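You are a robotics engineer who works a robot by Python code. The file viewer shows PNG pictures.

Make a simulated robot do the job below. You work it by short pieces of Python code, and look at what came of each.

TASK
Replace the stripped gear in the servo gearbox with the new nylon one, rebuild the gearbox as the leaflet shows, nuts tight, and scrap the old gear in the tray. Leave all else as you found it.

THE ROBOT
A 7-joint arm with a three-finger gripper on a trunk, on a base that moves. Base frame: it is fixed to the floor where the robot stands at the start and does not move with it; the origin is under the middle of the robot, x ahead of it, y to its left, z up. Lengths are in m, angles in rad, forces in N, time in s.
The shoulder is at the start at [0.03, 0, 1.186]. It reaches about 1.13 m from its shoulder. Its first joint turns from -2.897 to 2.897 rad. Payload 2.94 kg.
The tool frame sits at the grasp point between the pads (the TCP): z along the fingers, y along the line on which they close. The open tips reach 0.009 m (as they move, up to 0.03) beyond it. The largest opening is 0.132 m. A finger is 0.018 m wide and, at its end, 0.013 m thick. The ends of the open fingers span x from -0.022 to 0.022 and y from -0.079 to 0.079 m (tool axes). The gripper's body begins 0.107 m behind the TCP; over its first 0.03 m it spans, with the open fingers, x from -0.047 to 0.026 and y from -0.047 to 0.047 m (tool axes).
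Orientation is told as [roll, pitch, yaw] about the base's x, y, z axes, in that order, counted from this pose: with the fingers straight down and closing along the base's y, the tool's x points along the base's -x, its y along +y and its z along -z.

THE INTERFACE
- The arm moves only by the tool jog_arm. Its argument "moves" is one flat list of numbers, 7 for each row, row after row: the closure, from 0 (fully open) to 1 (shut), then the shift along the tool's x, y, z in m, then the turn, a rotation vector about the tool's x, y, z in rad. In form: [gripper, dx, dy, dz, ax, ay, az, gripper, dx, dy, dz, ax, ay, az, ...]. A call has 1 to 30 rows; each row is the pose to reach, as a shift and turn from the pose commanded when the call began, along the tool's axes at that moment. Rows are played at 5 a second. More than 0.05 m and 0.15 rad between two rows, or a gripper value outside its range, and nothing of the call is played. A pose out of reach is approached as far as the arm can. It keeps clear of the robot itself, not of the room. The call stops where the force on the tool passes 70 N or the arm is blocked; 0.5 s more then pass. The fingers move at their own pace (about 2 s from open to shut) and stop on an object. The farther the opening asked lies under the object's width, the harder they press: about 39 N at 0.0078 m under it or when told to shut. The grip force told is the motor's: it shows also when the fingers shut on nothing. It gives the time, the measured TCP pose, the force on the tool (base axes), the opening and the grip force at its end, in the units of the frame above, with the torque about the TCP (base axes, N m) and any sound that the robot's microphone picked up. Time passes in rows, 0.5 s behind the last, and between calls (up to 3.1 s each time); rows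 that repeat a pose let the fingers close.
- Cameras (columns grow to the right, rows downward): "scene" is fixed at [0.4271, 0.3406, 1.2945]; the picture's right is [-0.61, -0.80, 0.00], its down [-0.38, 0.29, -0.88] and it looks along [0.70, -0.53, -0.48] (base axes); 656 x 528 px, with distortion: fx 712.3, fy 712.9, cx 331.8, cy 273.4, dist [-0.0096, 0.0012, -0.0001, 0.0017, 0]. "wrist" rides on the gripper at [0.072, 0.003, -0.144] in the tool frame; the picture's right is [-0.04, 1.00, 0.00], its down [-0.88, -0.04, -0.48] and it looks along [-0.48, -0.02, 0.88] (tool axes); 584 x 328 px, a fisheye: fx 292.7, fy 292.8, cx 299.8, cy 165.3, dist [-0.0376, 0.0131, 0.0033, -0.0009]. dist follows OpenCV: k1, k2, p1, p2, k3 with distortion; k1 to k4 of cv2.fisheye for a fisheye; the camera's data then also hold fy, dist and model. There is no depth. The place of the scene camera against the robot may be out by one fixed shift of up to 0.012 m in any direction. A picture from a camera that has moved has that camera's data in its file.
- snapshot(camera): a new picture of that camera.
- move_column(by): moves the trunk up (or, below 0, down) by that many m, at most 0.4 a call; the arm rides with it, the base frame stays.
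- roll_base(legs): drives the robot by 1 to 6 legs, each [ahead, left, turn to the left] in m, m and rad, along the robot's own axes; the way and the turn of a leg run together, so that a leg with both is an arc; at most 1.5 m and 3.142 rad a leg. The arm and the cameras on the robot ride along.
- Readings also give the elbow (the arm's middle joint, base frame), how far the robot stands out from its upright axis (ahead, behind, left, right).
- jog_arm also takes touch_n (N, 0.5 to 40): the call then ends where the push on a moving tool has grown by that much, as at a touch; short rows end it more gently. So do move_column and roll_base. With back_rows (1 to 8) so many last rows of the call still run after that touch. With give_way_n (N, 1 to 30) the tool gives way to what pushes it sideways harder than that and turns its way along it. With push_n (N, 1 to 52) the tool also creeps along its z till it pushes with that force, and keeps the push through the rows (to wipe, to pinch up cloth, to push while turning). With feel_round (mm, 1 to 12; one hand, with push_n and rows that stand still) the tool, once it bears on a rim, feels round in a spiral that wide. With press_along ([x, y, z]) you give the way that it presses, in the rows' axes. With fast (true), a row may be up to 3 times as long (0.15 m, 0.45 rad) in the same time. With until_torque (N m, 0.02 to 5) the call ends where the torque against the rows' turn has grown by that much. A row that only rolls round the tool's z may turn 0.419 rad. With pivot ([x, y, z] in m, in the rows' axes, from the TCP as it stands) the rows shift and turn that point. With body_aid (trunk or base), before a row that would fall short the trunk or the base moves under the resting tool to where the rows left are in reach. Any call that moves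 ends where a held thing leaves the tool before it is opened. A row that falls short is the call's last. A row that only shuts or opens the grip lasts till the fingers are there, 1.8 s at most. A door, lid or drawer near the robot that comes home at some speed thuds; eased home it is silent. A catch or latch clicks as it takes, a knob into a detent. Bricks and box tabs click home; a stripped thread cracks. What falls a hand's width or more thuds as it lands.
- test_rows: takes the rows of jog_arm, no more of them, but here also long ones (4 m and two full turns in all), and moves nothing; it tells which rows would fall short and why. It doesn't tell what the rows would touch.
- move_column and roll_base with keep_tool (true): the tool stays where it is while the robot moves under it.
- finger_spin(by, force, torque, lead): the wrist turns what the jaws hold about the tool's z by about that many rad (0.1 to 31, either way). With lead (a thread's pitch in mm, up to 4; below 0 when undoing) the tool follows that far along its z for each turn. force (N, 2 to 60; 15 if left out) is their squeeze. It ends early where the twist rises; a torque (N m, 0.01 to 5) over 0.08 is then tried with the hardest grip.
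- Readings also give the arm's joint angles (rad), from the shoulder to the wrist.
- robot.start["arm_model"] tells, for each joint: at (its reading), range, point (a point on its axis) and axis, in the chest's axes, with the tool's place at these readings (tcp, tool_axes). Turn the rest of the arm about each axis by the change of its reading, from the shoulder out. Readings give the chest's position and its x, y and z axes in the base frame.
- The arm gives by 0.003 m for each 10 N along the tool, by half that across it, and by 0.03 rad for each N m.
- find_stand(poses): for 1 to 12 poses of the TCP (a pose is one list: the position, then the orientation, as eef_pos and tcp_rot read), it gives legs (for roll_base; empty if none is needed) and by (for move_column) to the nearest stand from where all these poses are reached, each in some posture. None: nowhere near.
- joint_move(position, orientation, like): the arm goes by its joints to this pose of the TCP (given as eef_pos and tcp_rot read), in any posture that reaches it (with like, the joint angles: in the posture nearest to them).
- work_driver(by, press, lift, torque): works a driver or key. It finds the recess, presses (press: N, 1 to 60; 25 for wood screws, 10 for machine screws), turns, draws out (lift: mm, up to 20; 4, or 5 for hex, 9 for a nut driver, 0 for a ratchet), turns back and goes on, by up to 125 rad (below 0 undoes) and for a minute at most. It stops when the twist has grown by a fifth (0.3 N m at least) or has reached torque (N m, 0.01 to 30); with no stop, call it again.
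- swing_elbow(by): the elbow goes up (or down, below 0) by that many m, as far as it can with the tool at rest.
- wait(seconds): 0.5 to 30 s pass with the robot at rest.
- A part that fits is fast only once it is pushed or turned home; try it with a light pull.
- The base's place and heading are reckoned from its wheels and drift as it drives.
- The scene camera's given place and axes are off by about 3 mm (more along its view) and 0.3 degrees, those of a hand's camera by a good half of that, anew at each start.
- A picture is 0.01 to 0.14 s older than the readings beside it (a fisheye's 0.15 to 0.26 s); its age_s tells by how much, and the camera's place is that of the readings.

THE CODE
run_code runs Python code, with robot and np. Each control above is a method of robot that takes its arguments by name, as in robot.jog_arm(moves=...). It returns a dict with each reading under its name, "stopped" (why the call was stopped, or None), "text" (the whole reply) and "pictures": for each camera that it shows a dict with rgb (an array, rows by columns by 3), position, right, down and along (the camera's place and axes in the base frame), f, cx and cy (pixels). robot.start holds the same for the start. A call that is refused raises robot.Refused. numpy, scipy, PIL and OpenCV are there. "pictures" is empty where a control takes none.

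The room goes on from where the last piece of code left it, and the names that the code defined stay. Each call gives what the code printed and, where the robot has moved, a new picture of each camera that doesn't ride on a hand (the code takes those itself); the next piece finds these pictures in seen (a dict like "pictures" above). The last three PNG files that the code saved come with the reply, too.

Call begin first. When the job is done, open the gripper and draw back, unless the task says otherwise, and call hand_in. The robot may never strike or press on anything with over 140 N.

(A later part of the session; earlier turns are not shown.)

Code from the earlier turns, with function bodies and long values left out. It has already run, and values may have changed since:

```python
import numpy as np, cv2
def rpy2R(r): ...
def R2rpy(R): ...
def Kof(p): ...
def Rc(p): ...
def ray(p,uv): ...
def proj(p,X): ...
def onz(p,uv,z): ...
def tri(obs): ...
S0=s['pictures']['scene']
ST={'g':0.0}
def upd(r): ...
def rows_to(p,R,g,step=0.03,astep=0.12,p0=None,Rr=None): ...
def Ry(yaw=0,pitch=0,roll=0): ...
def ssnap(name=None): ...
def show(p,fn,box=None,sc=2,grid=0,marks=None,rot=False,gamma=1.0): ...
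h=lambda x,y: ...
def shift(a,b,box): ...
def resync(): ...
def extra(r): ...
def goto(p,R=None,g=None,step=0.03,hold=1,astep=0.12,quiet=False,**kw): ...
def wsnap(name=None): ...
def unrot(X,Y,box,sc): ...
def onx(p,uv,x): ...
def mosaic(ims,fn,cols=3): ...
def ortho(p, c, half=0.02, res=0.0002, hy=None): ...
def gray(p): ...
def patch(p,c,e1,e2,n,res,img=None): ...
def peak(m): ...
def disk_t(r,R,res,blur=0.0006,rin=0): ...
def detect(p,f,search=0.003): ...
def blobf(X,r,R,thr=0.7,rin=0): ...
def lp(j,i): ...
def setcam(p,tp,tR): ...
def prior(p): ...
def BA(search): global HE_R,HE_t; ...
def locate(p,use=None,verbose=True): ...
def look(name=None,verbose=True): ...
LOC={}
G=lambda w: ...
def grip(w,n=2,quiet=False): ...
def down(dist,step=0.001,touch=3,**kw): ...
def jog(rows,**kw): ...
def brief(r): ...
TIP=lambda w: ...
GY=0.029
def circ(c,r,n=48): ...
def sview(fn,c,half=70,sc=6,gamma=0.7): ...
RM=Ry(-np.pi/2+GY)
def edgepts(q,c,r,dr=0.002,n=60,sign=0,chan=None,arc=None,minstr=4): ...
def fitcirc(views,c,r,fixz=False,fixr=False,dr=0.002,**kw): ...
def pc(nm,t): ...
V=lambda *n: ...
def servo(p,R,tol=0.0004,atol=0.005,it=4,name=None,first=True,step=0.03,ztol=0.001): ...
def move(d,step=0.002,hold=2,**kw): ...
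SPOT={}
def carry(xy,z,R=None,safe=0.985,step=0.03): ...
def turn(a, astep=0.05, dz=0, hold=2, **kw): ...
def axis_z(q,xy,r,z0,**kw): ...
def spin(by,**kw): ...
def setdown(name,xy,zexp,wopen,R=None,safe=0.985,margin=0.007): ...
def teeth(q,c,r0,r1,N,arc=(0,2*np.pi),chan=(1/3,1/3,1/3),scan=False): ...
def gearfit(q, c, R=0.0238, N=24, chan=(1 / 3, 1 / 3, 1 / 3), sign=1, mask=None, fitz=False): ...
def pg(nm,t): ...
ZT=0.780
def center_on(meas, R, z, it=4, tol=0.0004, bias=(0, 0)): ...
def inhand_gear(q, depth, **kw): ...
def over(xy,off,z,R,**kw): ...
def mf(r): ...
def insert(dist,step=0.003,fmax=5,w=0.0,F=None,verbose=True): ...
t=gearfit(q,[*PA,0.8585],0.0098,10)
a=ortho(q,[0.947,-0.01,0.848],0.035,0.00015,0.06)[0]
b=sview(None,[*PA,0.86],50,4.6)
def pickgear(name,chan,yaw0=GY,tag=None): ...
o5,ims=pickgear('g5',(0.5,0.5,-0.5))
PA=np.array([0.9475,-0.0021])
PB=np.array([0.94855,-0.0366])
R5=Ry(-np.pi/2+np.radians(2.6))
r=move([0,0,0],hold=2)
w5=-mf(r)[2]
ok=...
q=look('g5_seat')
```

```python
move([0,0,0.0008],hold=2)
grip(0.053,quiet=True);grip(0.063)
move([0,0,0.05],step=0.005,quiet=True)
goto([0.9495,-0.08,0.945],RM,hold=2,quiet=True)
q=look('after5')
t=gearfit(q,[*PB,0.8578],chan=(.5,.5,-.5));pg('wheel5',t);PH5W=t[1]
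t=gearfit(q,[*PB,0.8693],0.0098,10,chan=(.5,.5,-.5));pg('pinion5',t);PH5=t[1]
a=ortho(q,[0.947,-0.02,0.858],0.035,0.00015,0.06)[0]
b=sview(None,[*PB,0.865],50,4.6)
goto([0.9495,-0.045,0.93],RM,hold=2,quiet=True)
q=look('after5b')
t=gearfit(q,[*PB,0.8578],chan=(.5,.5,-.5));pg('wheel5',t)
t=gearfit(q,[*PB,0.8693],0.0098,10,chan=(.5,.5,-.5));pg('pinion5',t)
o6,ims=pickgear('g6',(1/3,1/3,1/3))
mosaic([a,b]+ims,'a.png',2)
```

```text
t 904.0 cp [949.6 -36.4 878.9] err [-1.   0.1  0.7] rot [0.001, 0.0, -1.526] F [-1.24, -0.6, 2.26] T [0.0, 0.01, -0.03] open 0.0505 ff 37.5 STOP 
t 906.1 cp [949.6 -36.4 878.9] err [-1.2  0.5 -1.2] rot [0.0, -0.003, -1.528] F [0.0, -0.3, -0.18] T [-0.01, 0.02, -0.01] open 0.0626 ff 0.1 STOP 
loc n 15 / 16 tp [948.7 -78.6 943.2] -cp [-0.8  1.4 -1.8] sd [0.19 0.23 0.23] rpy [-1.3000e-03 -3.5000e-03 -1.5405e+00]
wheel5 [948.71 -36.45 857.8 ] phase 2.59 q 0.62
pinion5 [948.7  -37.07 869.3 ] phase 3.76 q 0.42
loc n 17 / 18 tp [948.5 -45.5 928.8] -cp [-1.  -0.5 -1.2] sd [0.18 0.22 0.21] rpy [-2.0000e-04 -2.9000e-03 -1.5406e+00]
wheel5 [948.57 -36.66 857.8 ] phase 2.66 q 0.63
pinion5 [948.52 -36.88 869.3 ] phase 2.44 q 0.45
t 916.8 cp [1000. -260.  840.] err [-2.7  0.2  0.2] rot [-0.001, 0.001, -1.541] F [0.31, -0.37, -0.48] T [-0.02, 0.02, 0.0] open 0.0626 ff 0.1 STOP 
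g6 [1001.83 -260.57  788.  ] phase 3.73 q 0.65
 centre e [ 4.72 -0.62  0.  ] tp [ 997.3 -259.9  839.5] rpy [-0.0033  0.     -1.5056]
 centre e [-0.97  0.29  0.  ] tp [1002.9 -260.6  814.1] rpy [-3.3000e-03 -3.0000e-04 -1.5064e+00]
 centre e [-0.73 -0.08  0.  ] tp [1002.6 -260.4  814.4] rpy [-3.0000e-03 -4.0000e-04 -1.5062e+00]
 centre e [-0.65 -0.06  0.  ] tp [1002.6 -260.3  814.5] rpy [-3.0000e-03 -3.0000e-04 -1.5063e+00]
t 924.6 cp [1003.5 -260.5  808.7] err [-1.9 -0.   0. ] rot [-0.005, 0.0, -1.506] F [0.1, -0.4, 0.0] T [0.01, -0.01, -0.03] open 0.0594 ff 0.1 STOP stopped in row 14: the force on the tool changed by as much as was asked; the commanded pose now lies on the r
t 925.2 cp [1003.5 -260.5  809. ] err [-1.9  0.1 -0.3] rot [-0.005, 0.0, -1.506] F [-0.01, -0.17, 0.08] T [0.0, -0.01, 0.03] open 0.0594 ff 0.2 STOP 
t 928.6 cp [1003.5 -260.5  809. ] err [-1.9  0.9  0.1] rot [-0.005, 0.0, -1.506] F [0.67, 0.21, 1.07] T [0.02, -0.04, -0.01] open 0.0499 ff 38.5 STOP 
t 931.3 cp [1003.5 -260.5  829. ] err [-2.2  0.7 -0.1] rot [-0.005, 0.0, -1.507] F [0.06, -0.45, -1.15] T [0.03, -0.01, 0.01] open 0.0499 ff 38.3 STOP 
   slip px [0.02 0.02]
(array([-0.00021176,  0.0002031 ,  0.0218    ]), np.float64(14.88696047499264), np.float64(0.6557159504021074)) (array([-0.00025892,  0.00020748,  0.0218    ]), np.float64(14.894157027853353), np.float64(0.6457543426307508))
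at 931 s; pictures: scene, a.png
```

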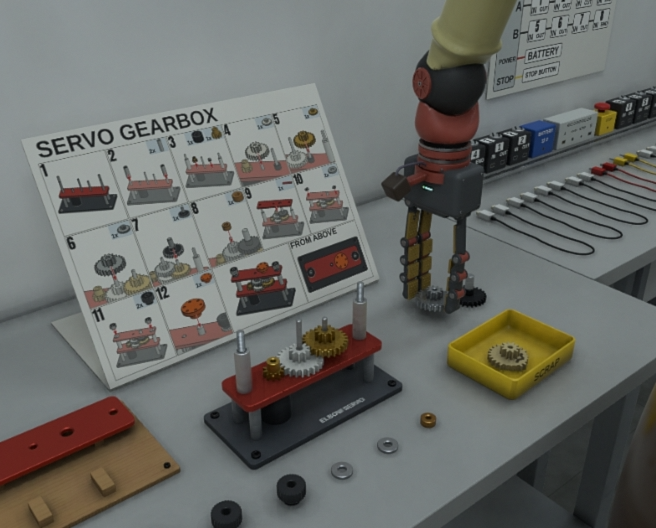

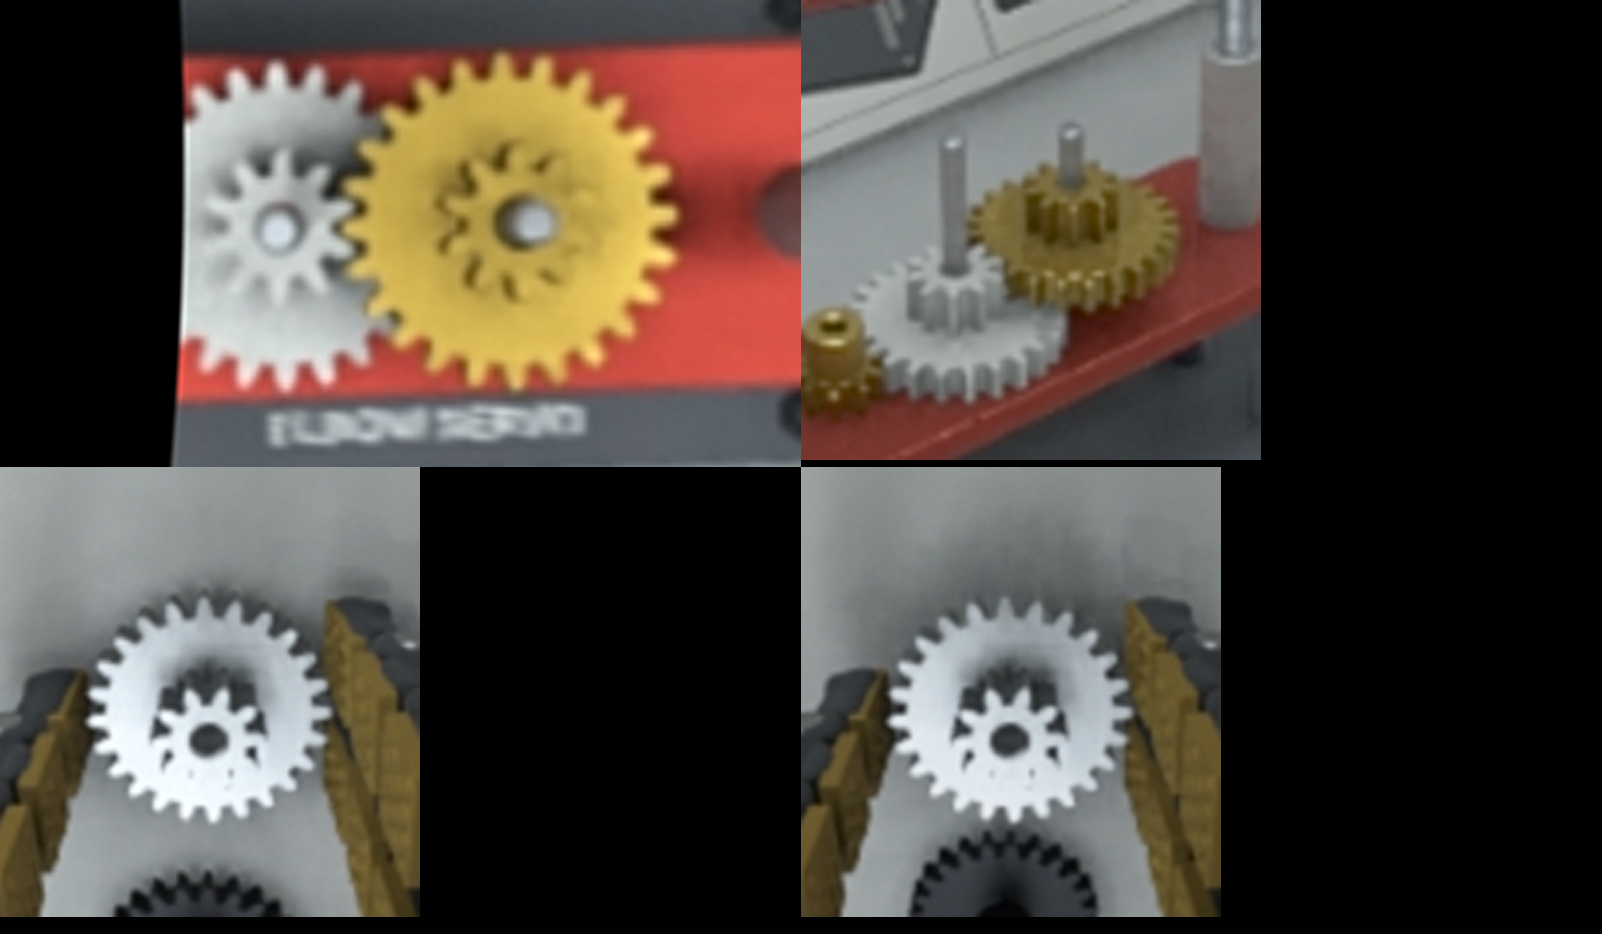

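```python
R6=Ry(-np.pi/2+np.radians(1.37))
ST['off']=np.array([0.001,0.0,0.0005])
carry(PA+ST['off'][:2],0.95,R6,safe=0.975)
q=over(PA,o6[0],0.94,R6,step=0.008,it=2)
q=over(PA,o6[0],0.9275,R6,step=0.005,it=6,tol=0.0003,name='g6_over')
r=move([0,0,0],hold=2);w6=-mf(r)[2]
ok=insert(0.009,step=0.0012,fmax=4.5,w=w6)
q=look();print(inhand_gear(q,0.0218))
if ok: ok=insert(0.017,step=0.003,fmax=4,w=w6)
if ok: ok=insert(0.016,step=0.0015,fmax=3.5,w=w6)
q=look('g6_seat');print(inhand_gear(q,0.0218))
mosaic([show(q,None,(230,40,370,210),4),sview(None,[*PA,0.875],50,6.8)],'a.png',2)
```

```text
t 937.6 cp [948.5  -2.1 950. ] err [-2.4  0.9 -1.3] rot [0.002, 0.002, -1.549] F [0.01, 0.0, -1.31] T [-0.03, 0.03, -0.01] open 0.0499 ff 38.1 STOP 
 servo n 18 e [ 1.43 -0.23  0.04] a [-2.1  0.8  4. ] sd [0.16 0.16 0.23]
 servo n 19 e [ 0.33 -0.53 -0.48] a [-2.2  1.   3.8] sd [0.16 0.18 0.22]
 servo n 16 e [-0.79  0.46  1.15] a [-1.8  0.3  3.7] sd [0.16 0.16 0.2 ]
 servo n 16 e [-0.3  -0.3  -0.44] a [-1.8  0.4  3.9] sd [0.17 0.16 0.23]
 servo n 16 e [ 0.01  0.34 -0.2 ] a [-0.9 -0.8 -4.5] sd [0.17 0.17 0.22]
 servo n 16 e [-0.04  0.29 -0.25] a [-0.8 -1.  -4.6] sd [0.17 0.17 0.22]
t 943.6 cp [949.   -2.2 928.1] err [-2.2  0.5 -0.4] rot [0.001, 0.001, -1.54] F [-0.08, -0.11, -1.34] T [0.0, -0.02, 0.0] open 0.0499 ff 38.3 STOP 
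  z 926.9 xy [949.   -2.2] F [ 0.13 -0.04 -0.98] T [0.0, -0.03, 0.0] 
  z 925.7 xy [949.   -2.2] F [ 0.01 -0.12 -1.19] T [0.03, -0.02, -0.03] 
  z 924.5 xy [949.   -2.2] F [-0.09  0.04 -1.25] T [-0.02, -0.03, 0.04] 
  z 923.3 xy [949.   -2.2] F [ 0.31  0.21 -1.19] T [0.03, 0.01, 0.01] 
  z 922.1 xy [949.   -2.2] F [ 1.95  0.13 -0.87] T [0.0, -0.06, 0.02] 
  z 920.9 xy [949.2  -2.2] F [ 0.09 -0.2  -1.19] T [-0.02, 0.0, 0.02] 
  z 919.7 xy [949.2  -2.2] F [-0.77 -0.18 -1.32] T [0.0, 0.0, 0.0] 
  z 919.1 xy [949.1  -2.2] F [-0.29 -0.07 -1.5 ] T [-0.01, 0.02, -0.02] 
loc n 16 / 17 tp [947.7  -1.9 919.8] -cp [-1.4  0.3  0.7] sd [0.15 0.16 0.2 ] rpy [-1.200e-03  7.000e-04 -1.542e+00]
(array([-0.00044728,  0.00013992,  0.0218    ]), np.float64(14.937629752018381), np.float64(0.5848663180359501))
  z 916.1 xy [949.1  -2.2] F [-0.11  0.6  -1.1 ] T [0.03, 0.02, -0.01] 
  z 913.1 xy [949.1  -2.2] F [ 0.31  2.57 -2.06] T [0.06, -0.02, 0.02] 
  z 910.1 xy [949.1  -1.9] F [-1.07  0.23 -1.29] T [0.0, 0.03, -0.02] 
  z 907.1 xy [949.   -1.9] F [-0.38  2.56 -0.66] T [0.05, 0.0, 0.0] 
  z 904.1 xy [949.   -1.6] F [-0.54 -0.05 -1.17] T [0.0, 0.01, 0.0] 
  z 902.1 xy [949.   -1.6] F [ 0.18  0.18 -1.33] T [-0.01, 0.02, -0.02] 
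  z 900.6 xy [949.   -1.6] F [ 0.23 -0.43 -1.47] T [-0.03, 0.03, 0.01] 
  z 899.1 xy [949.   -1.6] F [-0.2   0.42 -1.33] T [0.01, 0.02, -0.01] 
  z 897.6 xy [949.   -1.6] F [ 1.09 -0.29 -1.24] T [-0.02, -0.03, 0.0] 
  z 896.1 xy [949.1  -1.6] F [-0.52 -1.43 -1.56] T [-0.03, 0.02, -0.01] 
  z 894.6 xy [949.1  -1.7] F [-1.6  -1.1  -1.24] T [-0.04, 0.04, 0.0] 
  z 893.1 xy [948.9  -1.9] F [-2.02 -0.69 -0.87] T [-0.03, 0.05, 0.0] 
  z 891.6 xy [948.7  -1.9] F [-0.18 -2.65 -0.62] T [-0.06, -0.04, -0.02] 
  z 890.1 xy [948.7  -2.2] F [-0.02  0.51 -1.38] T [-0.01, -0.02, -0.01] 
  z 888.6 xy [948.7  -2.2] F [1.65 0.63 0.31] T [0.0, 0.01, 0.01] 
  z 887.1 xy [948.9  -2.2] F [0.85 1.69 4.04] T [-0.02, 0.03, -0.01] 
loc n 12 / 13 tp [947.3  -2.3 889.2] -cp [-1.6 -0.1  2. ] sd [0.22 0.23 0.28] rpy [ 5.0000e-04  6.0000e-04 -1.5424e+00]
(array([-0.00024837,  0.0002177 ,  0.0218    ]), np.float64(14.972517429974431), np.float64(0.6284766891623894))
at 972 s; pictures: scene, a.png
```

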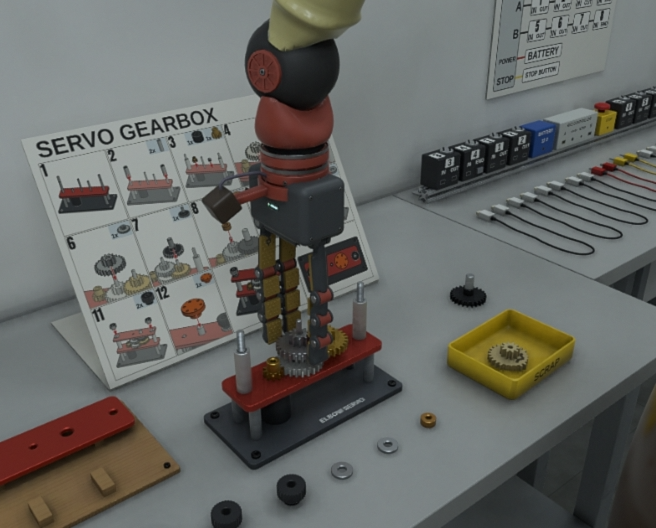

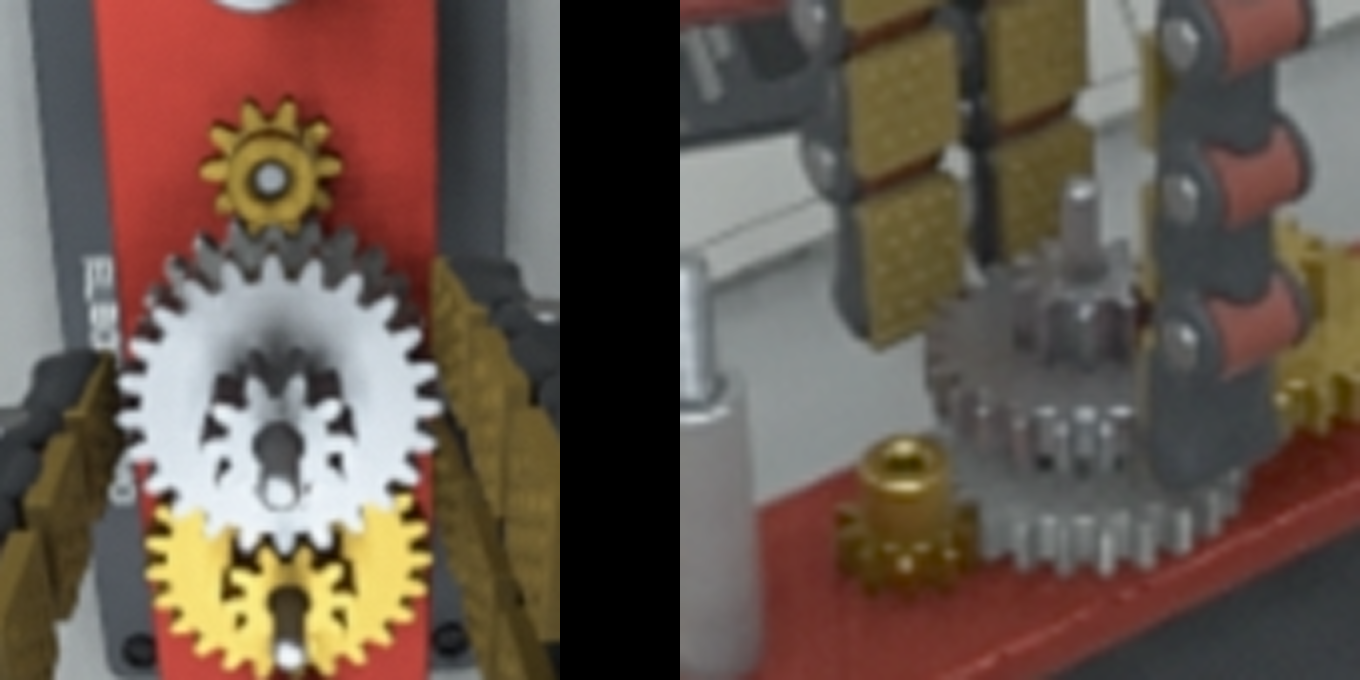

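```python
move([0,0,0.0010],hold=2)
grip(0.053,quiet=True);grip(0.063)
move([0,0,0.045],step=0.005,quiet=True)
goto([0.949,-0.04,0.94],RM,hold=2,quiet=True)
q=look('after6')
t=gearfit(q,[*PA,0.8675],chan=(0,.5,.5));pg('wheel6',t);PH6W=t[1]
t=gearfit(q,[*PA,0.879],0.0098,10);pg('pinion6',t)
a=ortho(q,[0.947,-0.02,0.879],0.035,0.00015,0.06)[0]
b=sview(None,[*PA,0.87],50,4.6)
o7,ims=pickgear('g7',(-1/3,-1/3,-1/3))
mosaic([a,b]+ims,'a.png',2)
```

```text
t 972.7 cp [948.9  -2.2 888.1] err [-2.2 -0.9  1.8] rot [-0.001, 0.003, -1.54] F [0.81, 2.04, 4.01] T [0.0, 0.03, 0.0] open 0.0499 ff 38.7 STOP 
t 975.0 cp [948.9  -2.2 888.1] err [-2.3  1.3  0.8] rot [-0.004, -0.001, -1.542] F [0.29, -0.17, -0.08] T [0.0, -0.01, 0.02] open 0.0624 ff 0.1 STOP 
loc n 17 / 18 tp [946.4 -38.5 938.1] -cp [-2.6  1.5 -1.9] sd [0.2  0.25 0.23] rpy [-2.800e-03 -1.300e-03 -1.542e+00]
wheel6 [947.83  -2.44 867.5 ] phase 1.67 q 0.63
pinion6 [947.83  -2.88 879.  ] phase 2.37 q 0.48
t 984.5 cp [1000. -330.  840.] err [-2.3  2.1 -0.3] rot [-0.005, 0.0, -1.542] F [0.32, -0.02, -0.66] T [-0.03, -0.03, 0.02] open 0.0624 ff 0.0 STOP 
g7 [1000.27 -327.83  788.  ] phase 11.48 q 0.55
 centre e [2.26 1.2  0.  ] tp [ 998.5 -329.5  839.7] rpy [-5.0000e-04 -2.6000e-03 -1.6356e+00]
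 centre e [0.52 1.75 0.  ] tp [1001.1 -329.3  813.9] rpy [-1.0000e-04 -3.2000e-03 -1.6362e+00]
 centre e [0.06 0.44 0.  ] tp [1000.8 -328.6  813.3] rpy [-5.0000e-04 -2.9000e-03 -1.6363e+00]
 centre e [ 0.98 -0.38  0.  ] tp [1000.4 -327.8  813.9] rpy [-4.0000e-04 -2.9000e-03 -1.6356e+00]
t 992.4 cp [1002.7 -327.3  808.2] err [-2.   1.6  0. ] rot [-0.001, -0.005, -1.639] F [-0.9, -1.2, 1.6] T [0.02, 0.03, -0.01] open 0.0603 ff 0.1 STOP stopped in row 13: the force on the tool changed by as much as was asked; the commanded pose now lies on the r
t 993.0 cp [1002.7 -327.3  808.5] err [-1.9  1.9 -0.1] rot [-0.001, -0.005, -1.637] F [-0.02, -0.11, 0.24] T [-0.04, 0.0, 0.01] open 0.0603 ff 0.1 STOP 
t 995.4 cp [1002.7 -327.3  808.5] err [-0.9  0.7  0.1] rot [-0.001, -0.003, -1.637] F [-0.06, -0.36, 2.43] T [0.05, -0.06, -0.04] open 0.0505 ff 31.6 STOP 
t 998.1 cp [1002.7 -327.3  828.5] err [-0.8  1.2  0.8] rot [-0.002, -0.003, -1.637] F [-0.38, -0.36, -0.8] T [0.01, -0.01, 0.01] open 0.0498 ff 31.4 STOP 
   slip px [ 2.7  -5.01]
(array([-0.0002186 ,  0.00028853,  0.0218    ]), np.float64(14.903777600575614), np.float64(0.4542587948737019)) (array([-0.00050611,  0.00030392,  0.0218    ]), np.float64(14.973100172984594), np.float64(0.47373903393664485))
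at 998 s; pictures: scene, a.png
```

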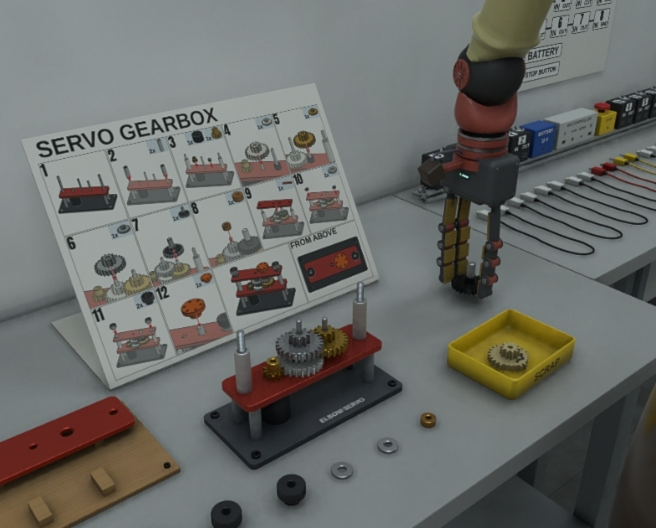

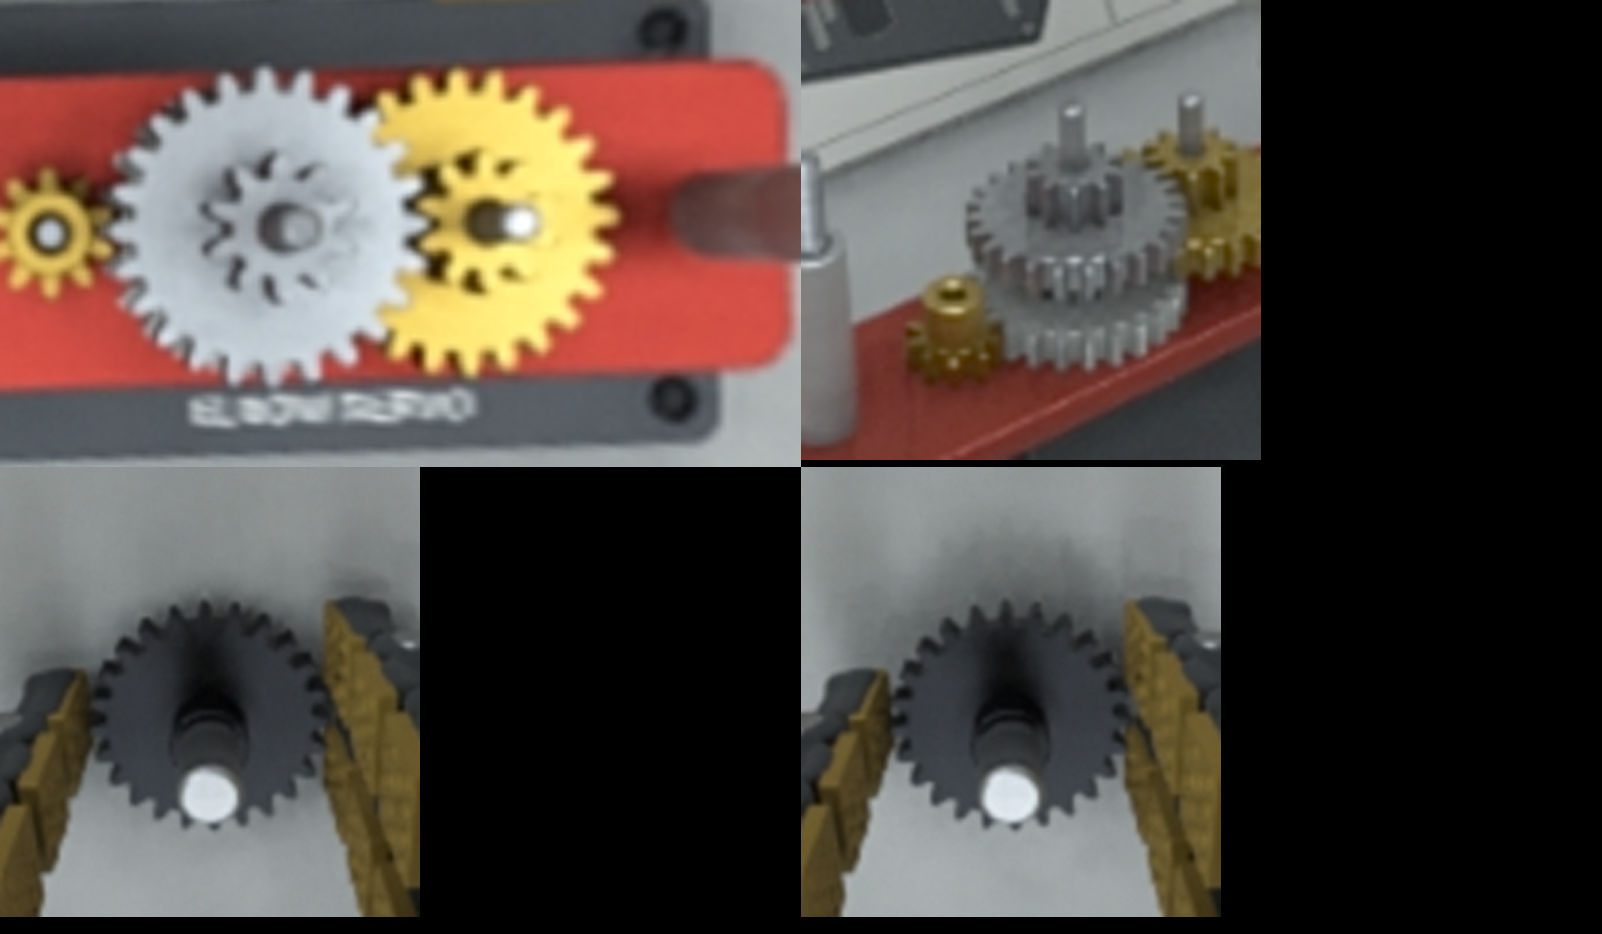

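```python
def inhand_circ(q,depth,r,fixr=False,**kw):
    Rz=Ry(-np.pi/2);qq=setcam(q,np.zeros(3),Rz)
    t=fitcirc([qq],[0.0003,0,-depth],r,fixz=True,fixr=fixr,**kw)
    return Rz.T@t[0],t[1],t[2]
for nm in ('g7_held2','g7_up2'): print(inhand_circ(LOC[nm],-0.0074,0.0055,sign=-1,dr=0.0015))
print('ref',inhand_circ(LOC['g7_held'],0.9179-0.9065,0.0055,sign=-1,dr=0.0015))
o=inhand_circ(LOC['g7_up2'],-0.0074,0.0055,sign=-1,dr=0.0015)[0]
OF7=np.array([(o[0]+o7[0][0])/2,(o[1]+o7[0][1])/2,0.0298]);print(OF7)
R7=Ry(-np.pi/2+np.radians(1.7))
PB=np.array([0.9486,-0.0366])
ST['off']=np.array([0.0015,-0.0005,0.0005])
carry(PB+ST['off'][:2],0.945,R7,safe=0.975)
q=over(PB,OF7,0.935,R7,step=0.008,it=2)
q=over(PB,OF7,0.917,R7,step=0.005,it=6,tol=0.0003,name='g7_over')
print(inhand_circ(q,-0.0074,0.0055,sign=-1,dr=0.0015))
r=move([0,0,0],hold=2);w7=-mf(r)[2]
ok=insert(0.008,step=0.0012,fmax=4.5,w=w7)
q=look();print(inhand_circ(q,-0.0074,0.0055,sign=-1,dr=0.0015))
mosaic([show(q,None,(230,40,370,210),4),sview(None,[*PB,0.885],50,6.8)],'a.png',2)
```

```text
(array([-0.00202566,  0.00030674, -0.0074    ]), np.float64(0.005439225324709141), (42, 60))
(array([-0.00206061,  0.00027516, -0.0074    ]), np.float64(0.005416333652201498), (42, 60))
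ref (array([-0.00040398,  0.00062597,  0.0114    ]), np.float64(0.00503604051859304), (55, 60))
[-0.00113961  0.00028185  0.0298    ]
t 1004.5 cp [950.1 -37.1 945. ] err [0.2 1.4 0.7] rot [0.005, -0.002, -1.543] F [0.05, 0.08, -0.01] T [0.02, -0.01, -0.01] open 0.0417 ff 0.1 STOP 
 servo n 17 e [-1.8  -0.02 -0.34] a [2.5 2.6 1.1] sd [0.18 0.25 0.32]
 servo n 17 e [0.03 0.6  0.09] a [1.7 3.7 0.8] sd [0.18 0.25 0.33]
 servo n 14 e [ 0.03 -0.17  1.07] a [1.9 2.3 0.7] sd [0.2  0.25 0.39]
 servo n 14 e [ 0.29  0.42 -0.76] a [1.7 4.  0.9] sd [0.21 0.26 0.38]
 servo n 14 e [ 0.08  0.2  -0.51] a [2.1 3.2 1.4] sd [0.21 0.26 0.38]
(array([ 0.00017737, -0.00112667, -0.0074    ]), np.float64(0.005898490648190459), (10, 14))
t 1009.4 cp [948.4 -35.2 917.7] err [-1.   0.2  0.4] rot [0.005, -0.002, -1.543] F [-0.06, -0.01, -0.03] T [0.0, 0.05, 0.0] open 0.0417 ff 0.0 STOP 
  z 916.5 xy [948.4 -35.2] F [ 0.21  0.16 -0.06] T [-0.02, 0.01, -0.01] 
  z 915.3 xy [948.4 -35.2] F [ 0.05  0.13 -0.13] T [-0.01, 0.0, 0.02] 
  z 914.1 xy [948.4 -35.2] F [-0.07  0.17  0.07] T [0.0, 0.01, -0.01] 
  z 912.9 xy [948.4 -35.2] F [0.29 0.25 0.04] T [-0.02, 0.01, 0.03] 
  z 911.7 xy [948.4 -35.2] F [-0.08  0.26  0.  ] T [-0.01, -0.02, 0.03] 
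  z 910.5 xy [948.4 -35.2] F [ 0.19  0.03 -0.06] T [-0.04, -0.03, 0.01] 
  z 909.7 xy [948.4 -35.2] F [-0.44 -0.18  0.03] T [-0.03, 0.01, 0.0] 
loc n 14 / 14 tp [947.  -35.4 908.6] -cp [-1.4 -0.1 -1.1] sd [0.2  0.25 0.38] rpy [ 0.0028 -0.002  -1.542 ]
(array([-0.00108818, -0.00121549, -0.0074    ]), np.float64(0.006850084962611898), (9, 14))
at 1017 s; pictures: scene, a.png
```

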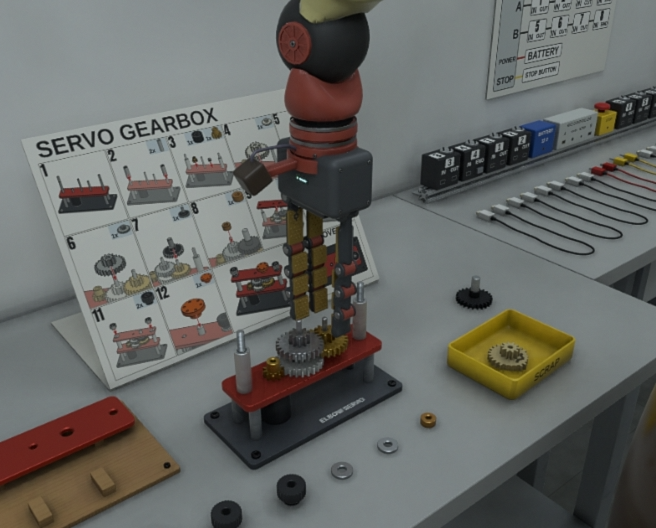

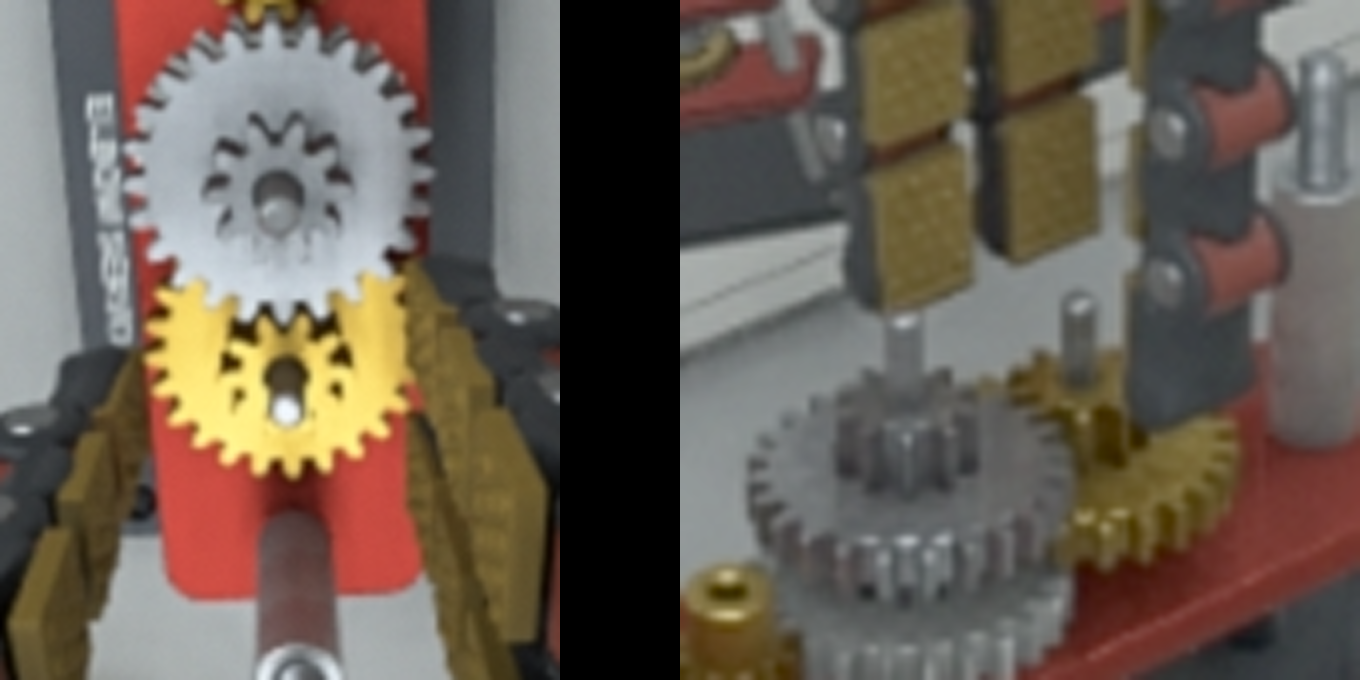

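```python
_goto=goto
class Halt(Exception): pass
def goto(*a,**k):
    r=_goto(*a,**k)
    if r['stopped'] and 'touch_n' not in k:
        print('HALT',r['stopped']);raise Halt(r['stopped'])
    return r
grip(0.05,quiet=True)
carry((0.99,-0.335),0.865,RM,safe=0.975)
q=look(verbose=False)
c=onz(S0,(475,278),0.817);print(c)
show(q,'a.png',(200,30,400,230),4)
```

```text
t 1024.5 cp [ 990. -335.  865.] err [0.2 0.  0.3] rot [0.003, -0.002, -1.543] F [0.19, -0.03, -0.03] T [-0.01, 0.0, -0.02] open 0.0502 ff 0.0 STOP 
[ 0.99825441 -0.34577524  0.817     ]
at 1024 s; pictures: scene, a.png
```

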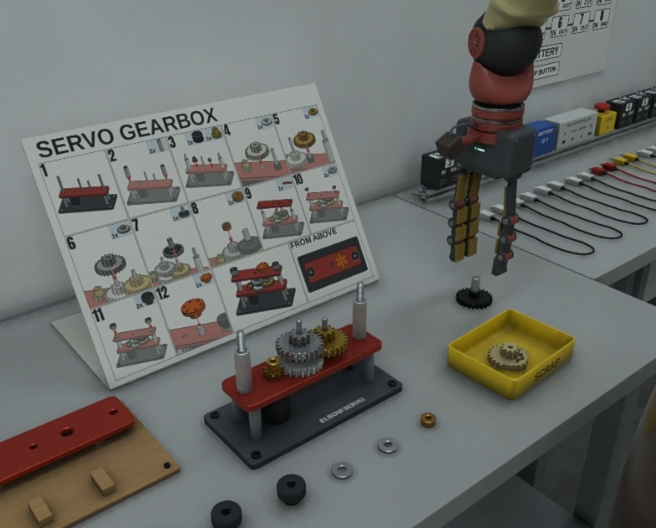

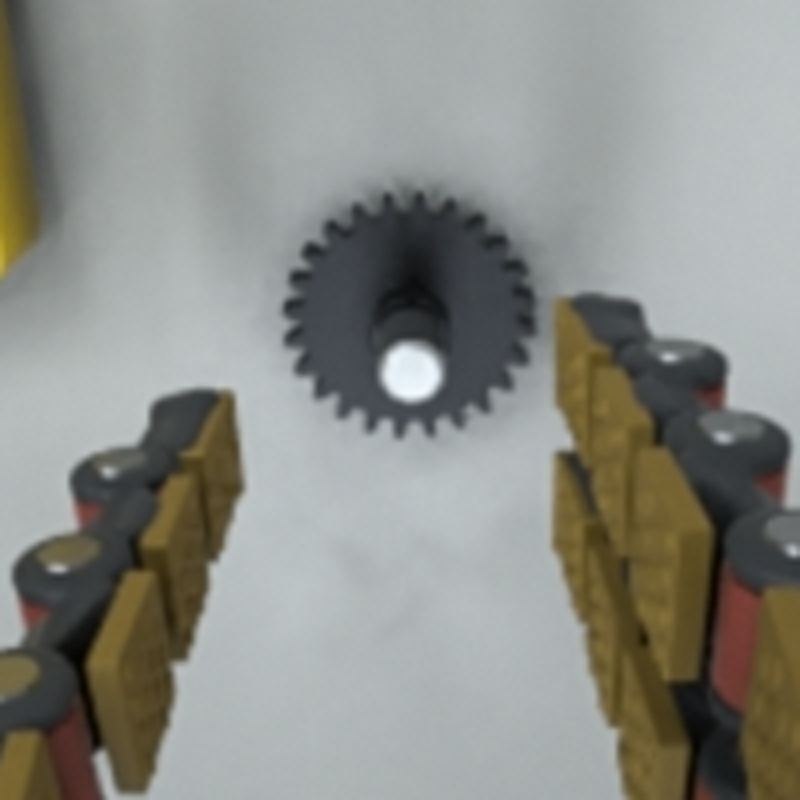

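```python
c=onz(q,(200+411/4,30+371/4),ZT+0.0372)
ms=lambda q:fitcirc([q],c,0.0055,fixz=True,sign=-1,dr=0.002)[0]
c=ms(q);print(c)
t=gearfit(q,[c[0],c[1],ZT+0.008],chan=(-1/3,)*3);pg('g7',t)
ph=(t[1]+7.5)%15-7.5
Rg=Ry(-np.pi/2+np.radians(ph))
goto([c[0],c[1],0.86],Rg,quiet=True);grip(0.026,quiet=True)
q,c=center_on(ms,Rg,0.852,it=2,bias=(0.0006,0))
q,c=center_on(ms,Rg,0.8285,it=4,bias=(0.0006,0))
Z7=q['tp'][2]
grip(0.016,quiet=True);r=grip(0.004,3)
q0=look('g7_held3',verbose=False);Z7=(Z7+q0['tp'][2])/2;print(Z7)
d7=Z7-(ZT+0.0372)
print(inhand_circ(q0,d7,0.0055,sign=-1,dr=0.0015))
r=move([0,0,0.008],step=0.002)
r=upd(robot.wait(seconds=2));brief(r)
r=move([0,0,0.008],step=0.004)
q=look('g7_up3',verbose=False);print(inhand_circ(q,d7,0.0055,sign=-1,dr=0.0015))
MK=lambda a:(a>np.radians(65))&(a<np.radians(150))
for k in (q0,q): print(inhand_gear(k,d7+0.0292,chan=(-1/3,)*3,mask=MK))
mosaic([show(k,None,(230,60,370,210),4) for k in (q0,q)],'a.png',2)
```

```text
[ 0.99225232 -0.33209082  0.8172    ]
g7 [ 992.16 -330.74  788.  ] phase 9.67 q 0.57
 centre e [-0.38  0.28  0.  ] tp [ 991.6 -332.9  860.1] rpy [-5.0000e-04  4.0000e-04 -1.6658e+00]
 centre e [0.21 0.15 0.  ] tp [ 990.6 -332.6  853. ] rpy [-1.0000e-03  4.0000e-04 -1.6662e+00]
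 centre e [0.21 0.13 0.  ] tp [ 990.6 -332.6  853. ] rpy [-1.0000e-03  4.0000e-04 -1.6662e+00]
 centre e [ 0.13 -0.58  0.  ] tp [ 991.8 -332.3  828. ] rpy [-9.0000e-04  7.0000e-04 -1.6661e+00]
 centre e [-0.27  0.92  0.  ] tp [ 991.6 -332.8  827.8] rpy [-8.0000e-04  6.0000e-04 -1.6662e+00]
 centre e [0.4  0.27 0.  ] tp [ 991.1 -332.7  827.8] rpy [-8.0000e-04  7.0000e-04 -1.6661e+00]
t 1033.0 cp [ 992.  -331.4  828.5] err [-1.5  0.8 -0.5] rot [0.004, -0.004, -1.667] F [-0.01, 0.09, 0.39] T [0.02, 0.03, 0.04] open 0.0108 ff 23.5 STOP 
0.8278195591536307
(array([-0.00053558,  0.00070645,  0.01061956]), np.float64(0.004994196901558238), (57, 60))
t 1034.5 cp [ 992.  -331.4  836.5] err [ 0.9  0.4 -0.5] rot [0.004, -0.004, -1.667] F [-0.04, 0.06, -1.62] T [0.01, -0.03, 0.0] open 0.0108 ff 22.8 STOP 
t 1036.5 cp [ 992.  -331.4  836.5] err [ 1.2  0.6 -0.7] rot [0.002, -0.004, -1.667] F [0.07, -0.06, -1.32] T [-0.03, 0.02, -0.06] open 0.0108 ff 23.5 STOP 
t 1037.6 cp [ 992.  -331.4  844.5] err [ 0.3  0.3 -1.1] rot [0.002, -0.004, -1.667] F [-0.46, 0.12, -0.79] T [-0.02, 0.02, -0.01] open 0.0108 ff 23.7 STOP 
(array([-0.00047691,  0.00068174,  0.01061956]), np.float64(0.005006554887809121), (58, 60))
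(array([0.00157356, 0.00051839, 0.03981956]), np.float64(13.09522287685503), np.float64(0.5775802573534851))
(array([0.0014659 , 0.00077244, 0.03981956]), np.float64(13.198949682314627), np.float64(0.5998021238587166))
at 1038 s; pictures: scene, a.png
```

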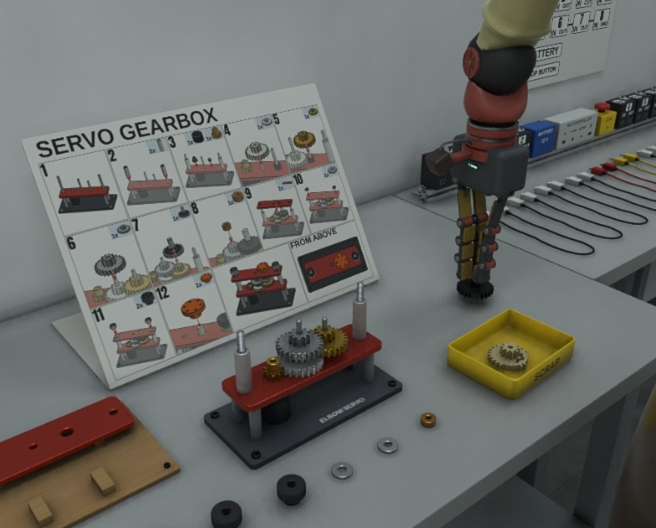

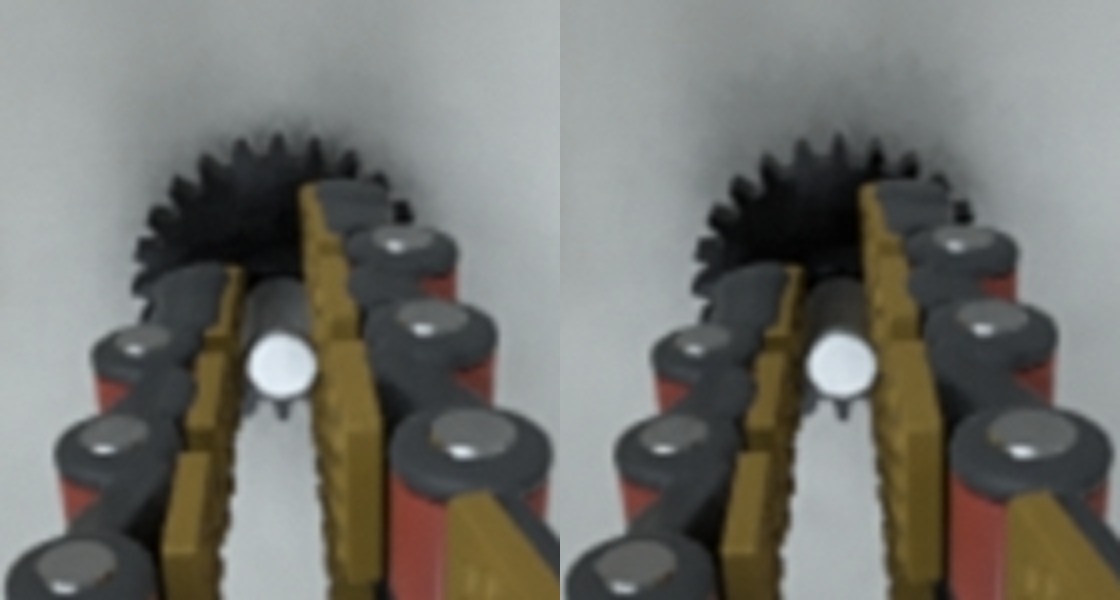

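```python
def ph7(q):
    qq=setcam(q,np.zeros(3),Ry(-np.pi/2))
    return teeth(qq,[0.0007,-0.0003,-(d7+0.0292+0.003)],0.0228,0.0248,24,arc=(np.radians(67),np.radians(142)),chan=(-1/3,)*3)
print(ph7(q))
p7=(ph7(q)[0]+7.5)%15-7.5
OF7=np.array([-0.0003,0.00068,0.048])
R7=Ry(-np.pi/2+np.radians(1.7-p7))
move([0,0,0.05],step=0.008)
goto([ST['cp'][0],ST['cp'][1],0.985],step=0.012)
ST['off']=np.array([0.0012,-0.0003,0.0005])
goto([*(PB+ST['off'][:2]),0.985],R7,step=0.02)
q=over(PB,OF7,0.95,R7,step=0.008,it=2)
q=over(PB,OF7,0.935,R7,step=0.005,it=6,tol=0.0003,name='g7_over')
print(inhand_circ(q,d7,0.0055,sign=-1,dr=0.0015),ph7(q),ST['r']['opening'],ST['r']['finger_force'])
mosaic([show(q,None,(230,40,370,210),4),sview(None,[*PB,0.885],50,6.8)],'a.png',2)
```

```text
(np.float64(12.96), np.float64(13.9))
t 1039.6 cp [ 992.  -331.4  894.5] err [ 0.  -1.  -1.4] rot [0.002, -0.004, -1.667] F [0.13, -0.17, -1.0] T [-0.02, 0.01, -0.05] open 0.0108 ff 24.2 STOP 
t 1041.8 cp [ 992.  -331.4  985. ] err [-0.4  0.6 -0.5] rot [0.002, -0.004, -1.667] F [-0.3, 0.3, -1.3] T [-0.03, -0.01, 0.02] open 0.0108 ff 23.4 STOP 
t 1045.6 cp [949.8 -36.9 985. ] err [-1.   2.  -4.2] rot [0.008, -0.001, -1.508] F [-0.7, 0.3, -1.4] T [0.03, 0.0, -0.02] open 0.0108 ff 22.8 STOP 
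 servo n 19 e [-0.18  0.81  0.83] a [ 2.   4.5 -4.5] sd [0.17 0.24 0.32]
 servo n 19 e [-0.35  0.38 -0.01] a [ 3.2  5.  -3.3] sd [0.18 0.26 0.34]
 servo n 18 e [-0.41 -0.81 -0.94] a [3.3 3.2 4.1] sd [0.17 0.23 0.34]
 servo n 18 e [-0.07 -0.07  0.07] a [ 3.8  1.7 -4.4] sd [0.17 0.23 0.34]
(array([-0.00046521,  0.0006681 ,  0.01061956]), np.float64(0.005035039525920457), (60, 60)) (np.float64(11.98), np.float64(11.3)) 0.0108 23.2
at 1051 s; pictures: scene, a.png
```

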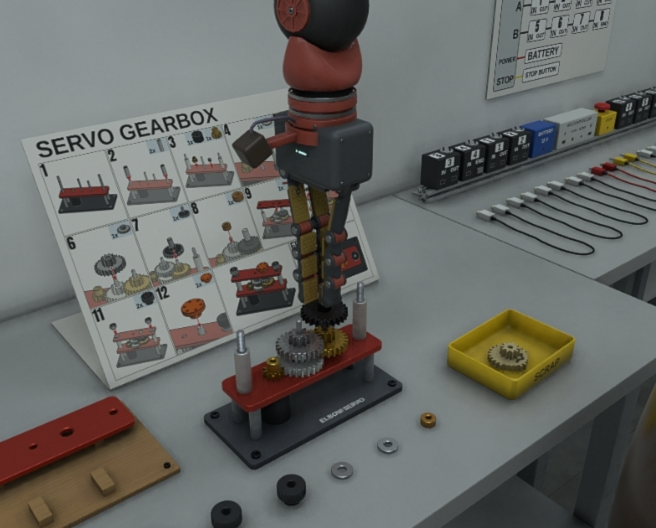

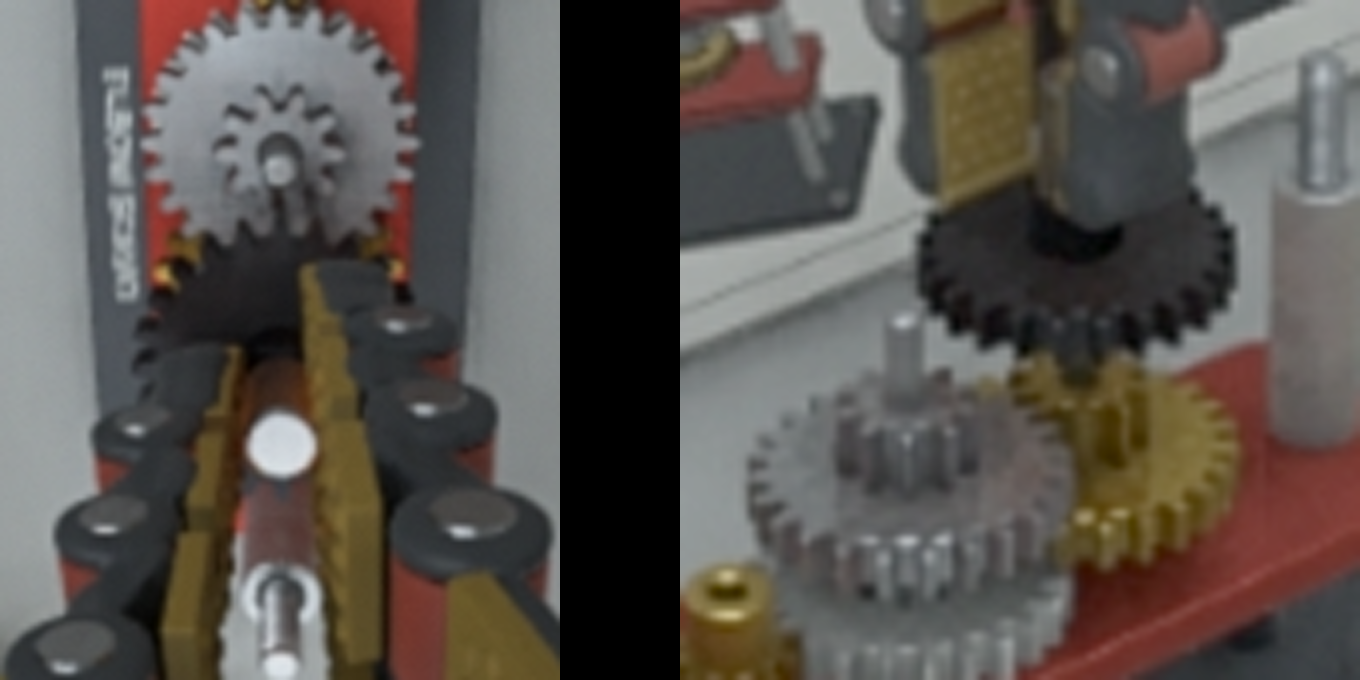

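```python
r=move([0,0,0],hold=2);w7=-mf(r)[2]
ok=insert(0.0068,step=0.001,fmax=4.5,w=w7)
q=look();print(inhand_circ(q,d7,0.0055,sign=-1,dr=0.0015),ph7(q))
mosaic([show(q,None,(260,60,340,140),8,gamma=0.6),sview(None,[*PB,0.88],40,8)],'a.png',2)
```

```text
t 1051.2 cp [948.2 -36.3 935.4] err [-0.8  0.4 -1. ] rot [0.002, -0.005, -1.501] F [-0.24, -0.03, -1.58] T [-0.02, -0.01, -0.02] open 0.0108 ff 22.8 STOP 
  z 934.4 xy [948.2 -36.3] F [-0.03  0.04 -1.4 ] T [0.05, 0.02, -0.02] 
  z 933.4 xy [948.2 -36.3] F [-0.06 -0.29 -1.35] T [-0.01, 0.0, -0.03] 
  z 932.4 xy [948.2 -36.3] F [ 0.19 -0.23 -1.62] T [0.0, 0.01, -0.01] 
  z 931.4 xy [948.2 -36.3] F [ 0.45  0.11 -1.58] T [-0.02, 0.0, -0.01] 
  z 930.4 xy [948.2 -36.3] F [ 0.5   0.74 -1.5 ] T [0.02, -0.01, 0.01] 
  z 929.4 xy [948.2 -36.2] F [-0.42 -0.06 -1.72] T [0.0, 0.02, 0.0] 
  z 928.6 xy [948.2 -36.2] F [-0.57  1.26 -1.55] T [0.07, -0.01, 0.01] 
loc n 18 / 18 tp [948.  -36.9 928.4] -cp [-0.2 -0.7 -0.2] sd [0.17 0.23 0.34] rpy [ 0.0018 -0.002  -1.5007]
(array([-0.00045145,  0.00067991,  0.01061956]), np.float64(0.005041178005315899), (60, 60)) (np.float64(11.62), np.float64(7.3))
at 1059 s; pictures: scene, a.png
```

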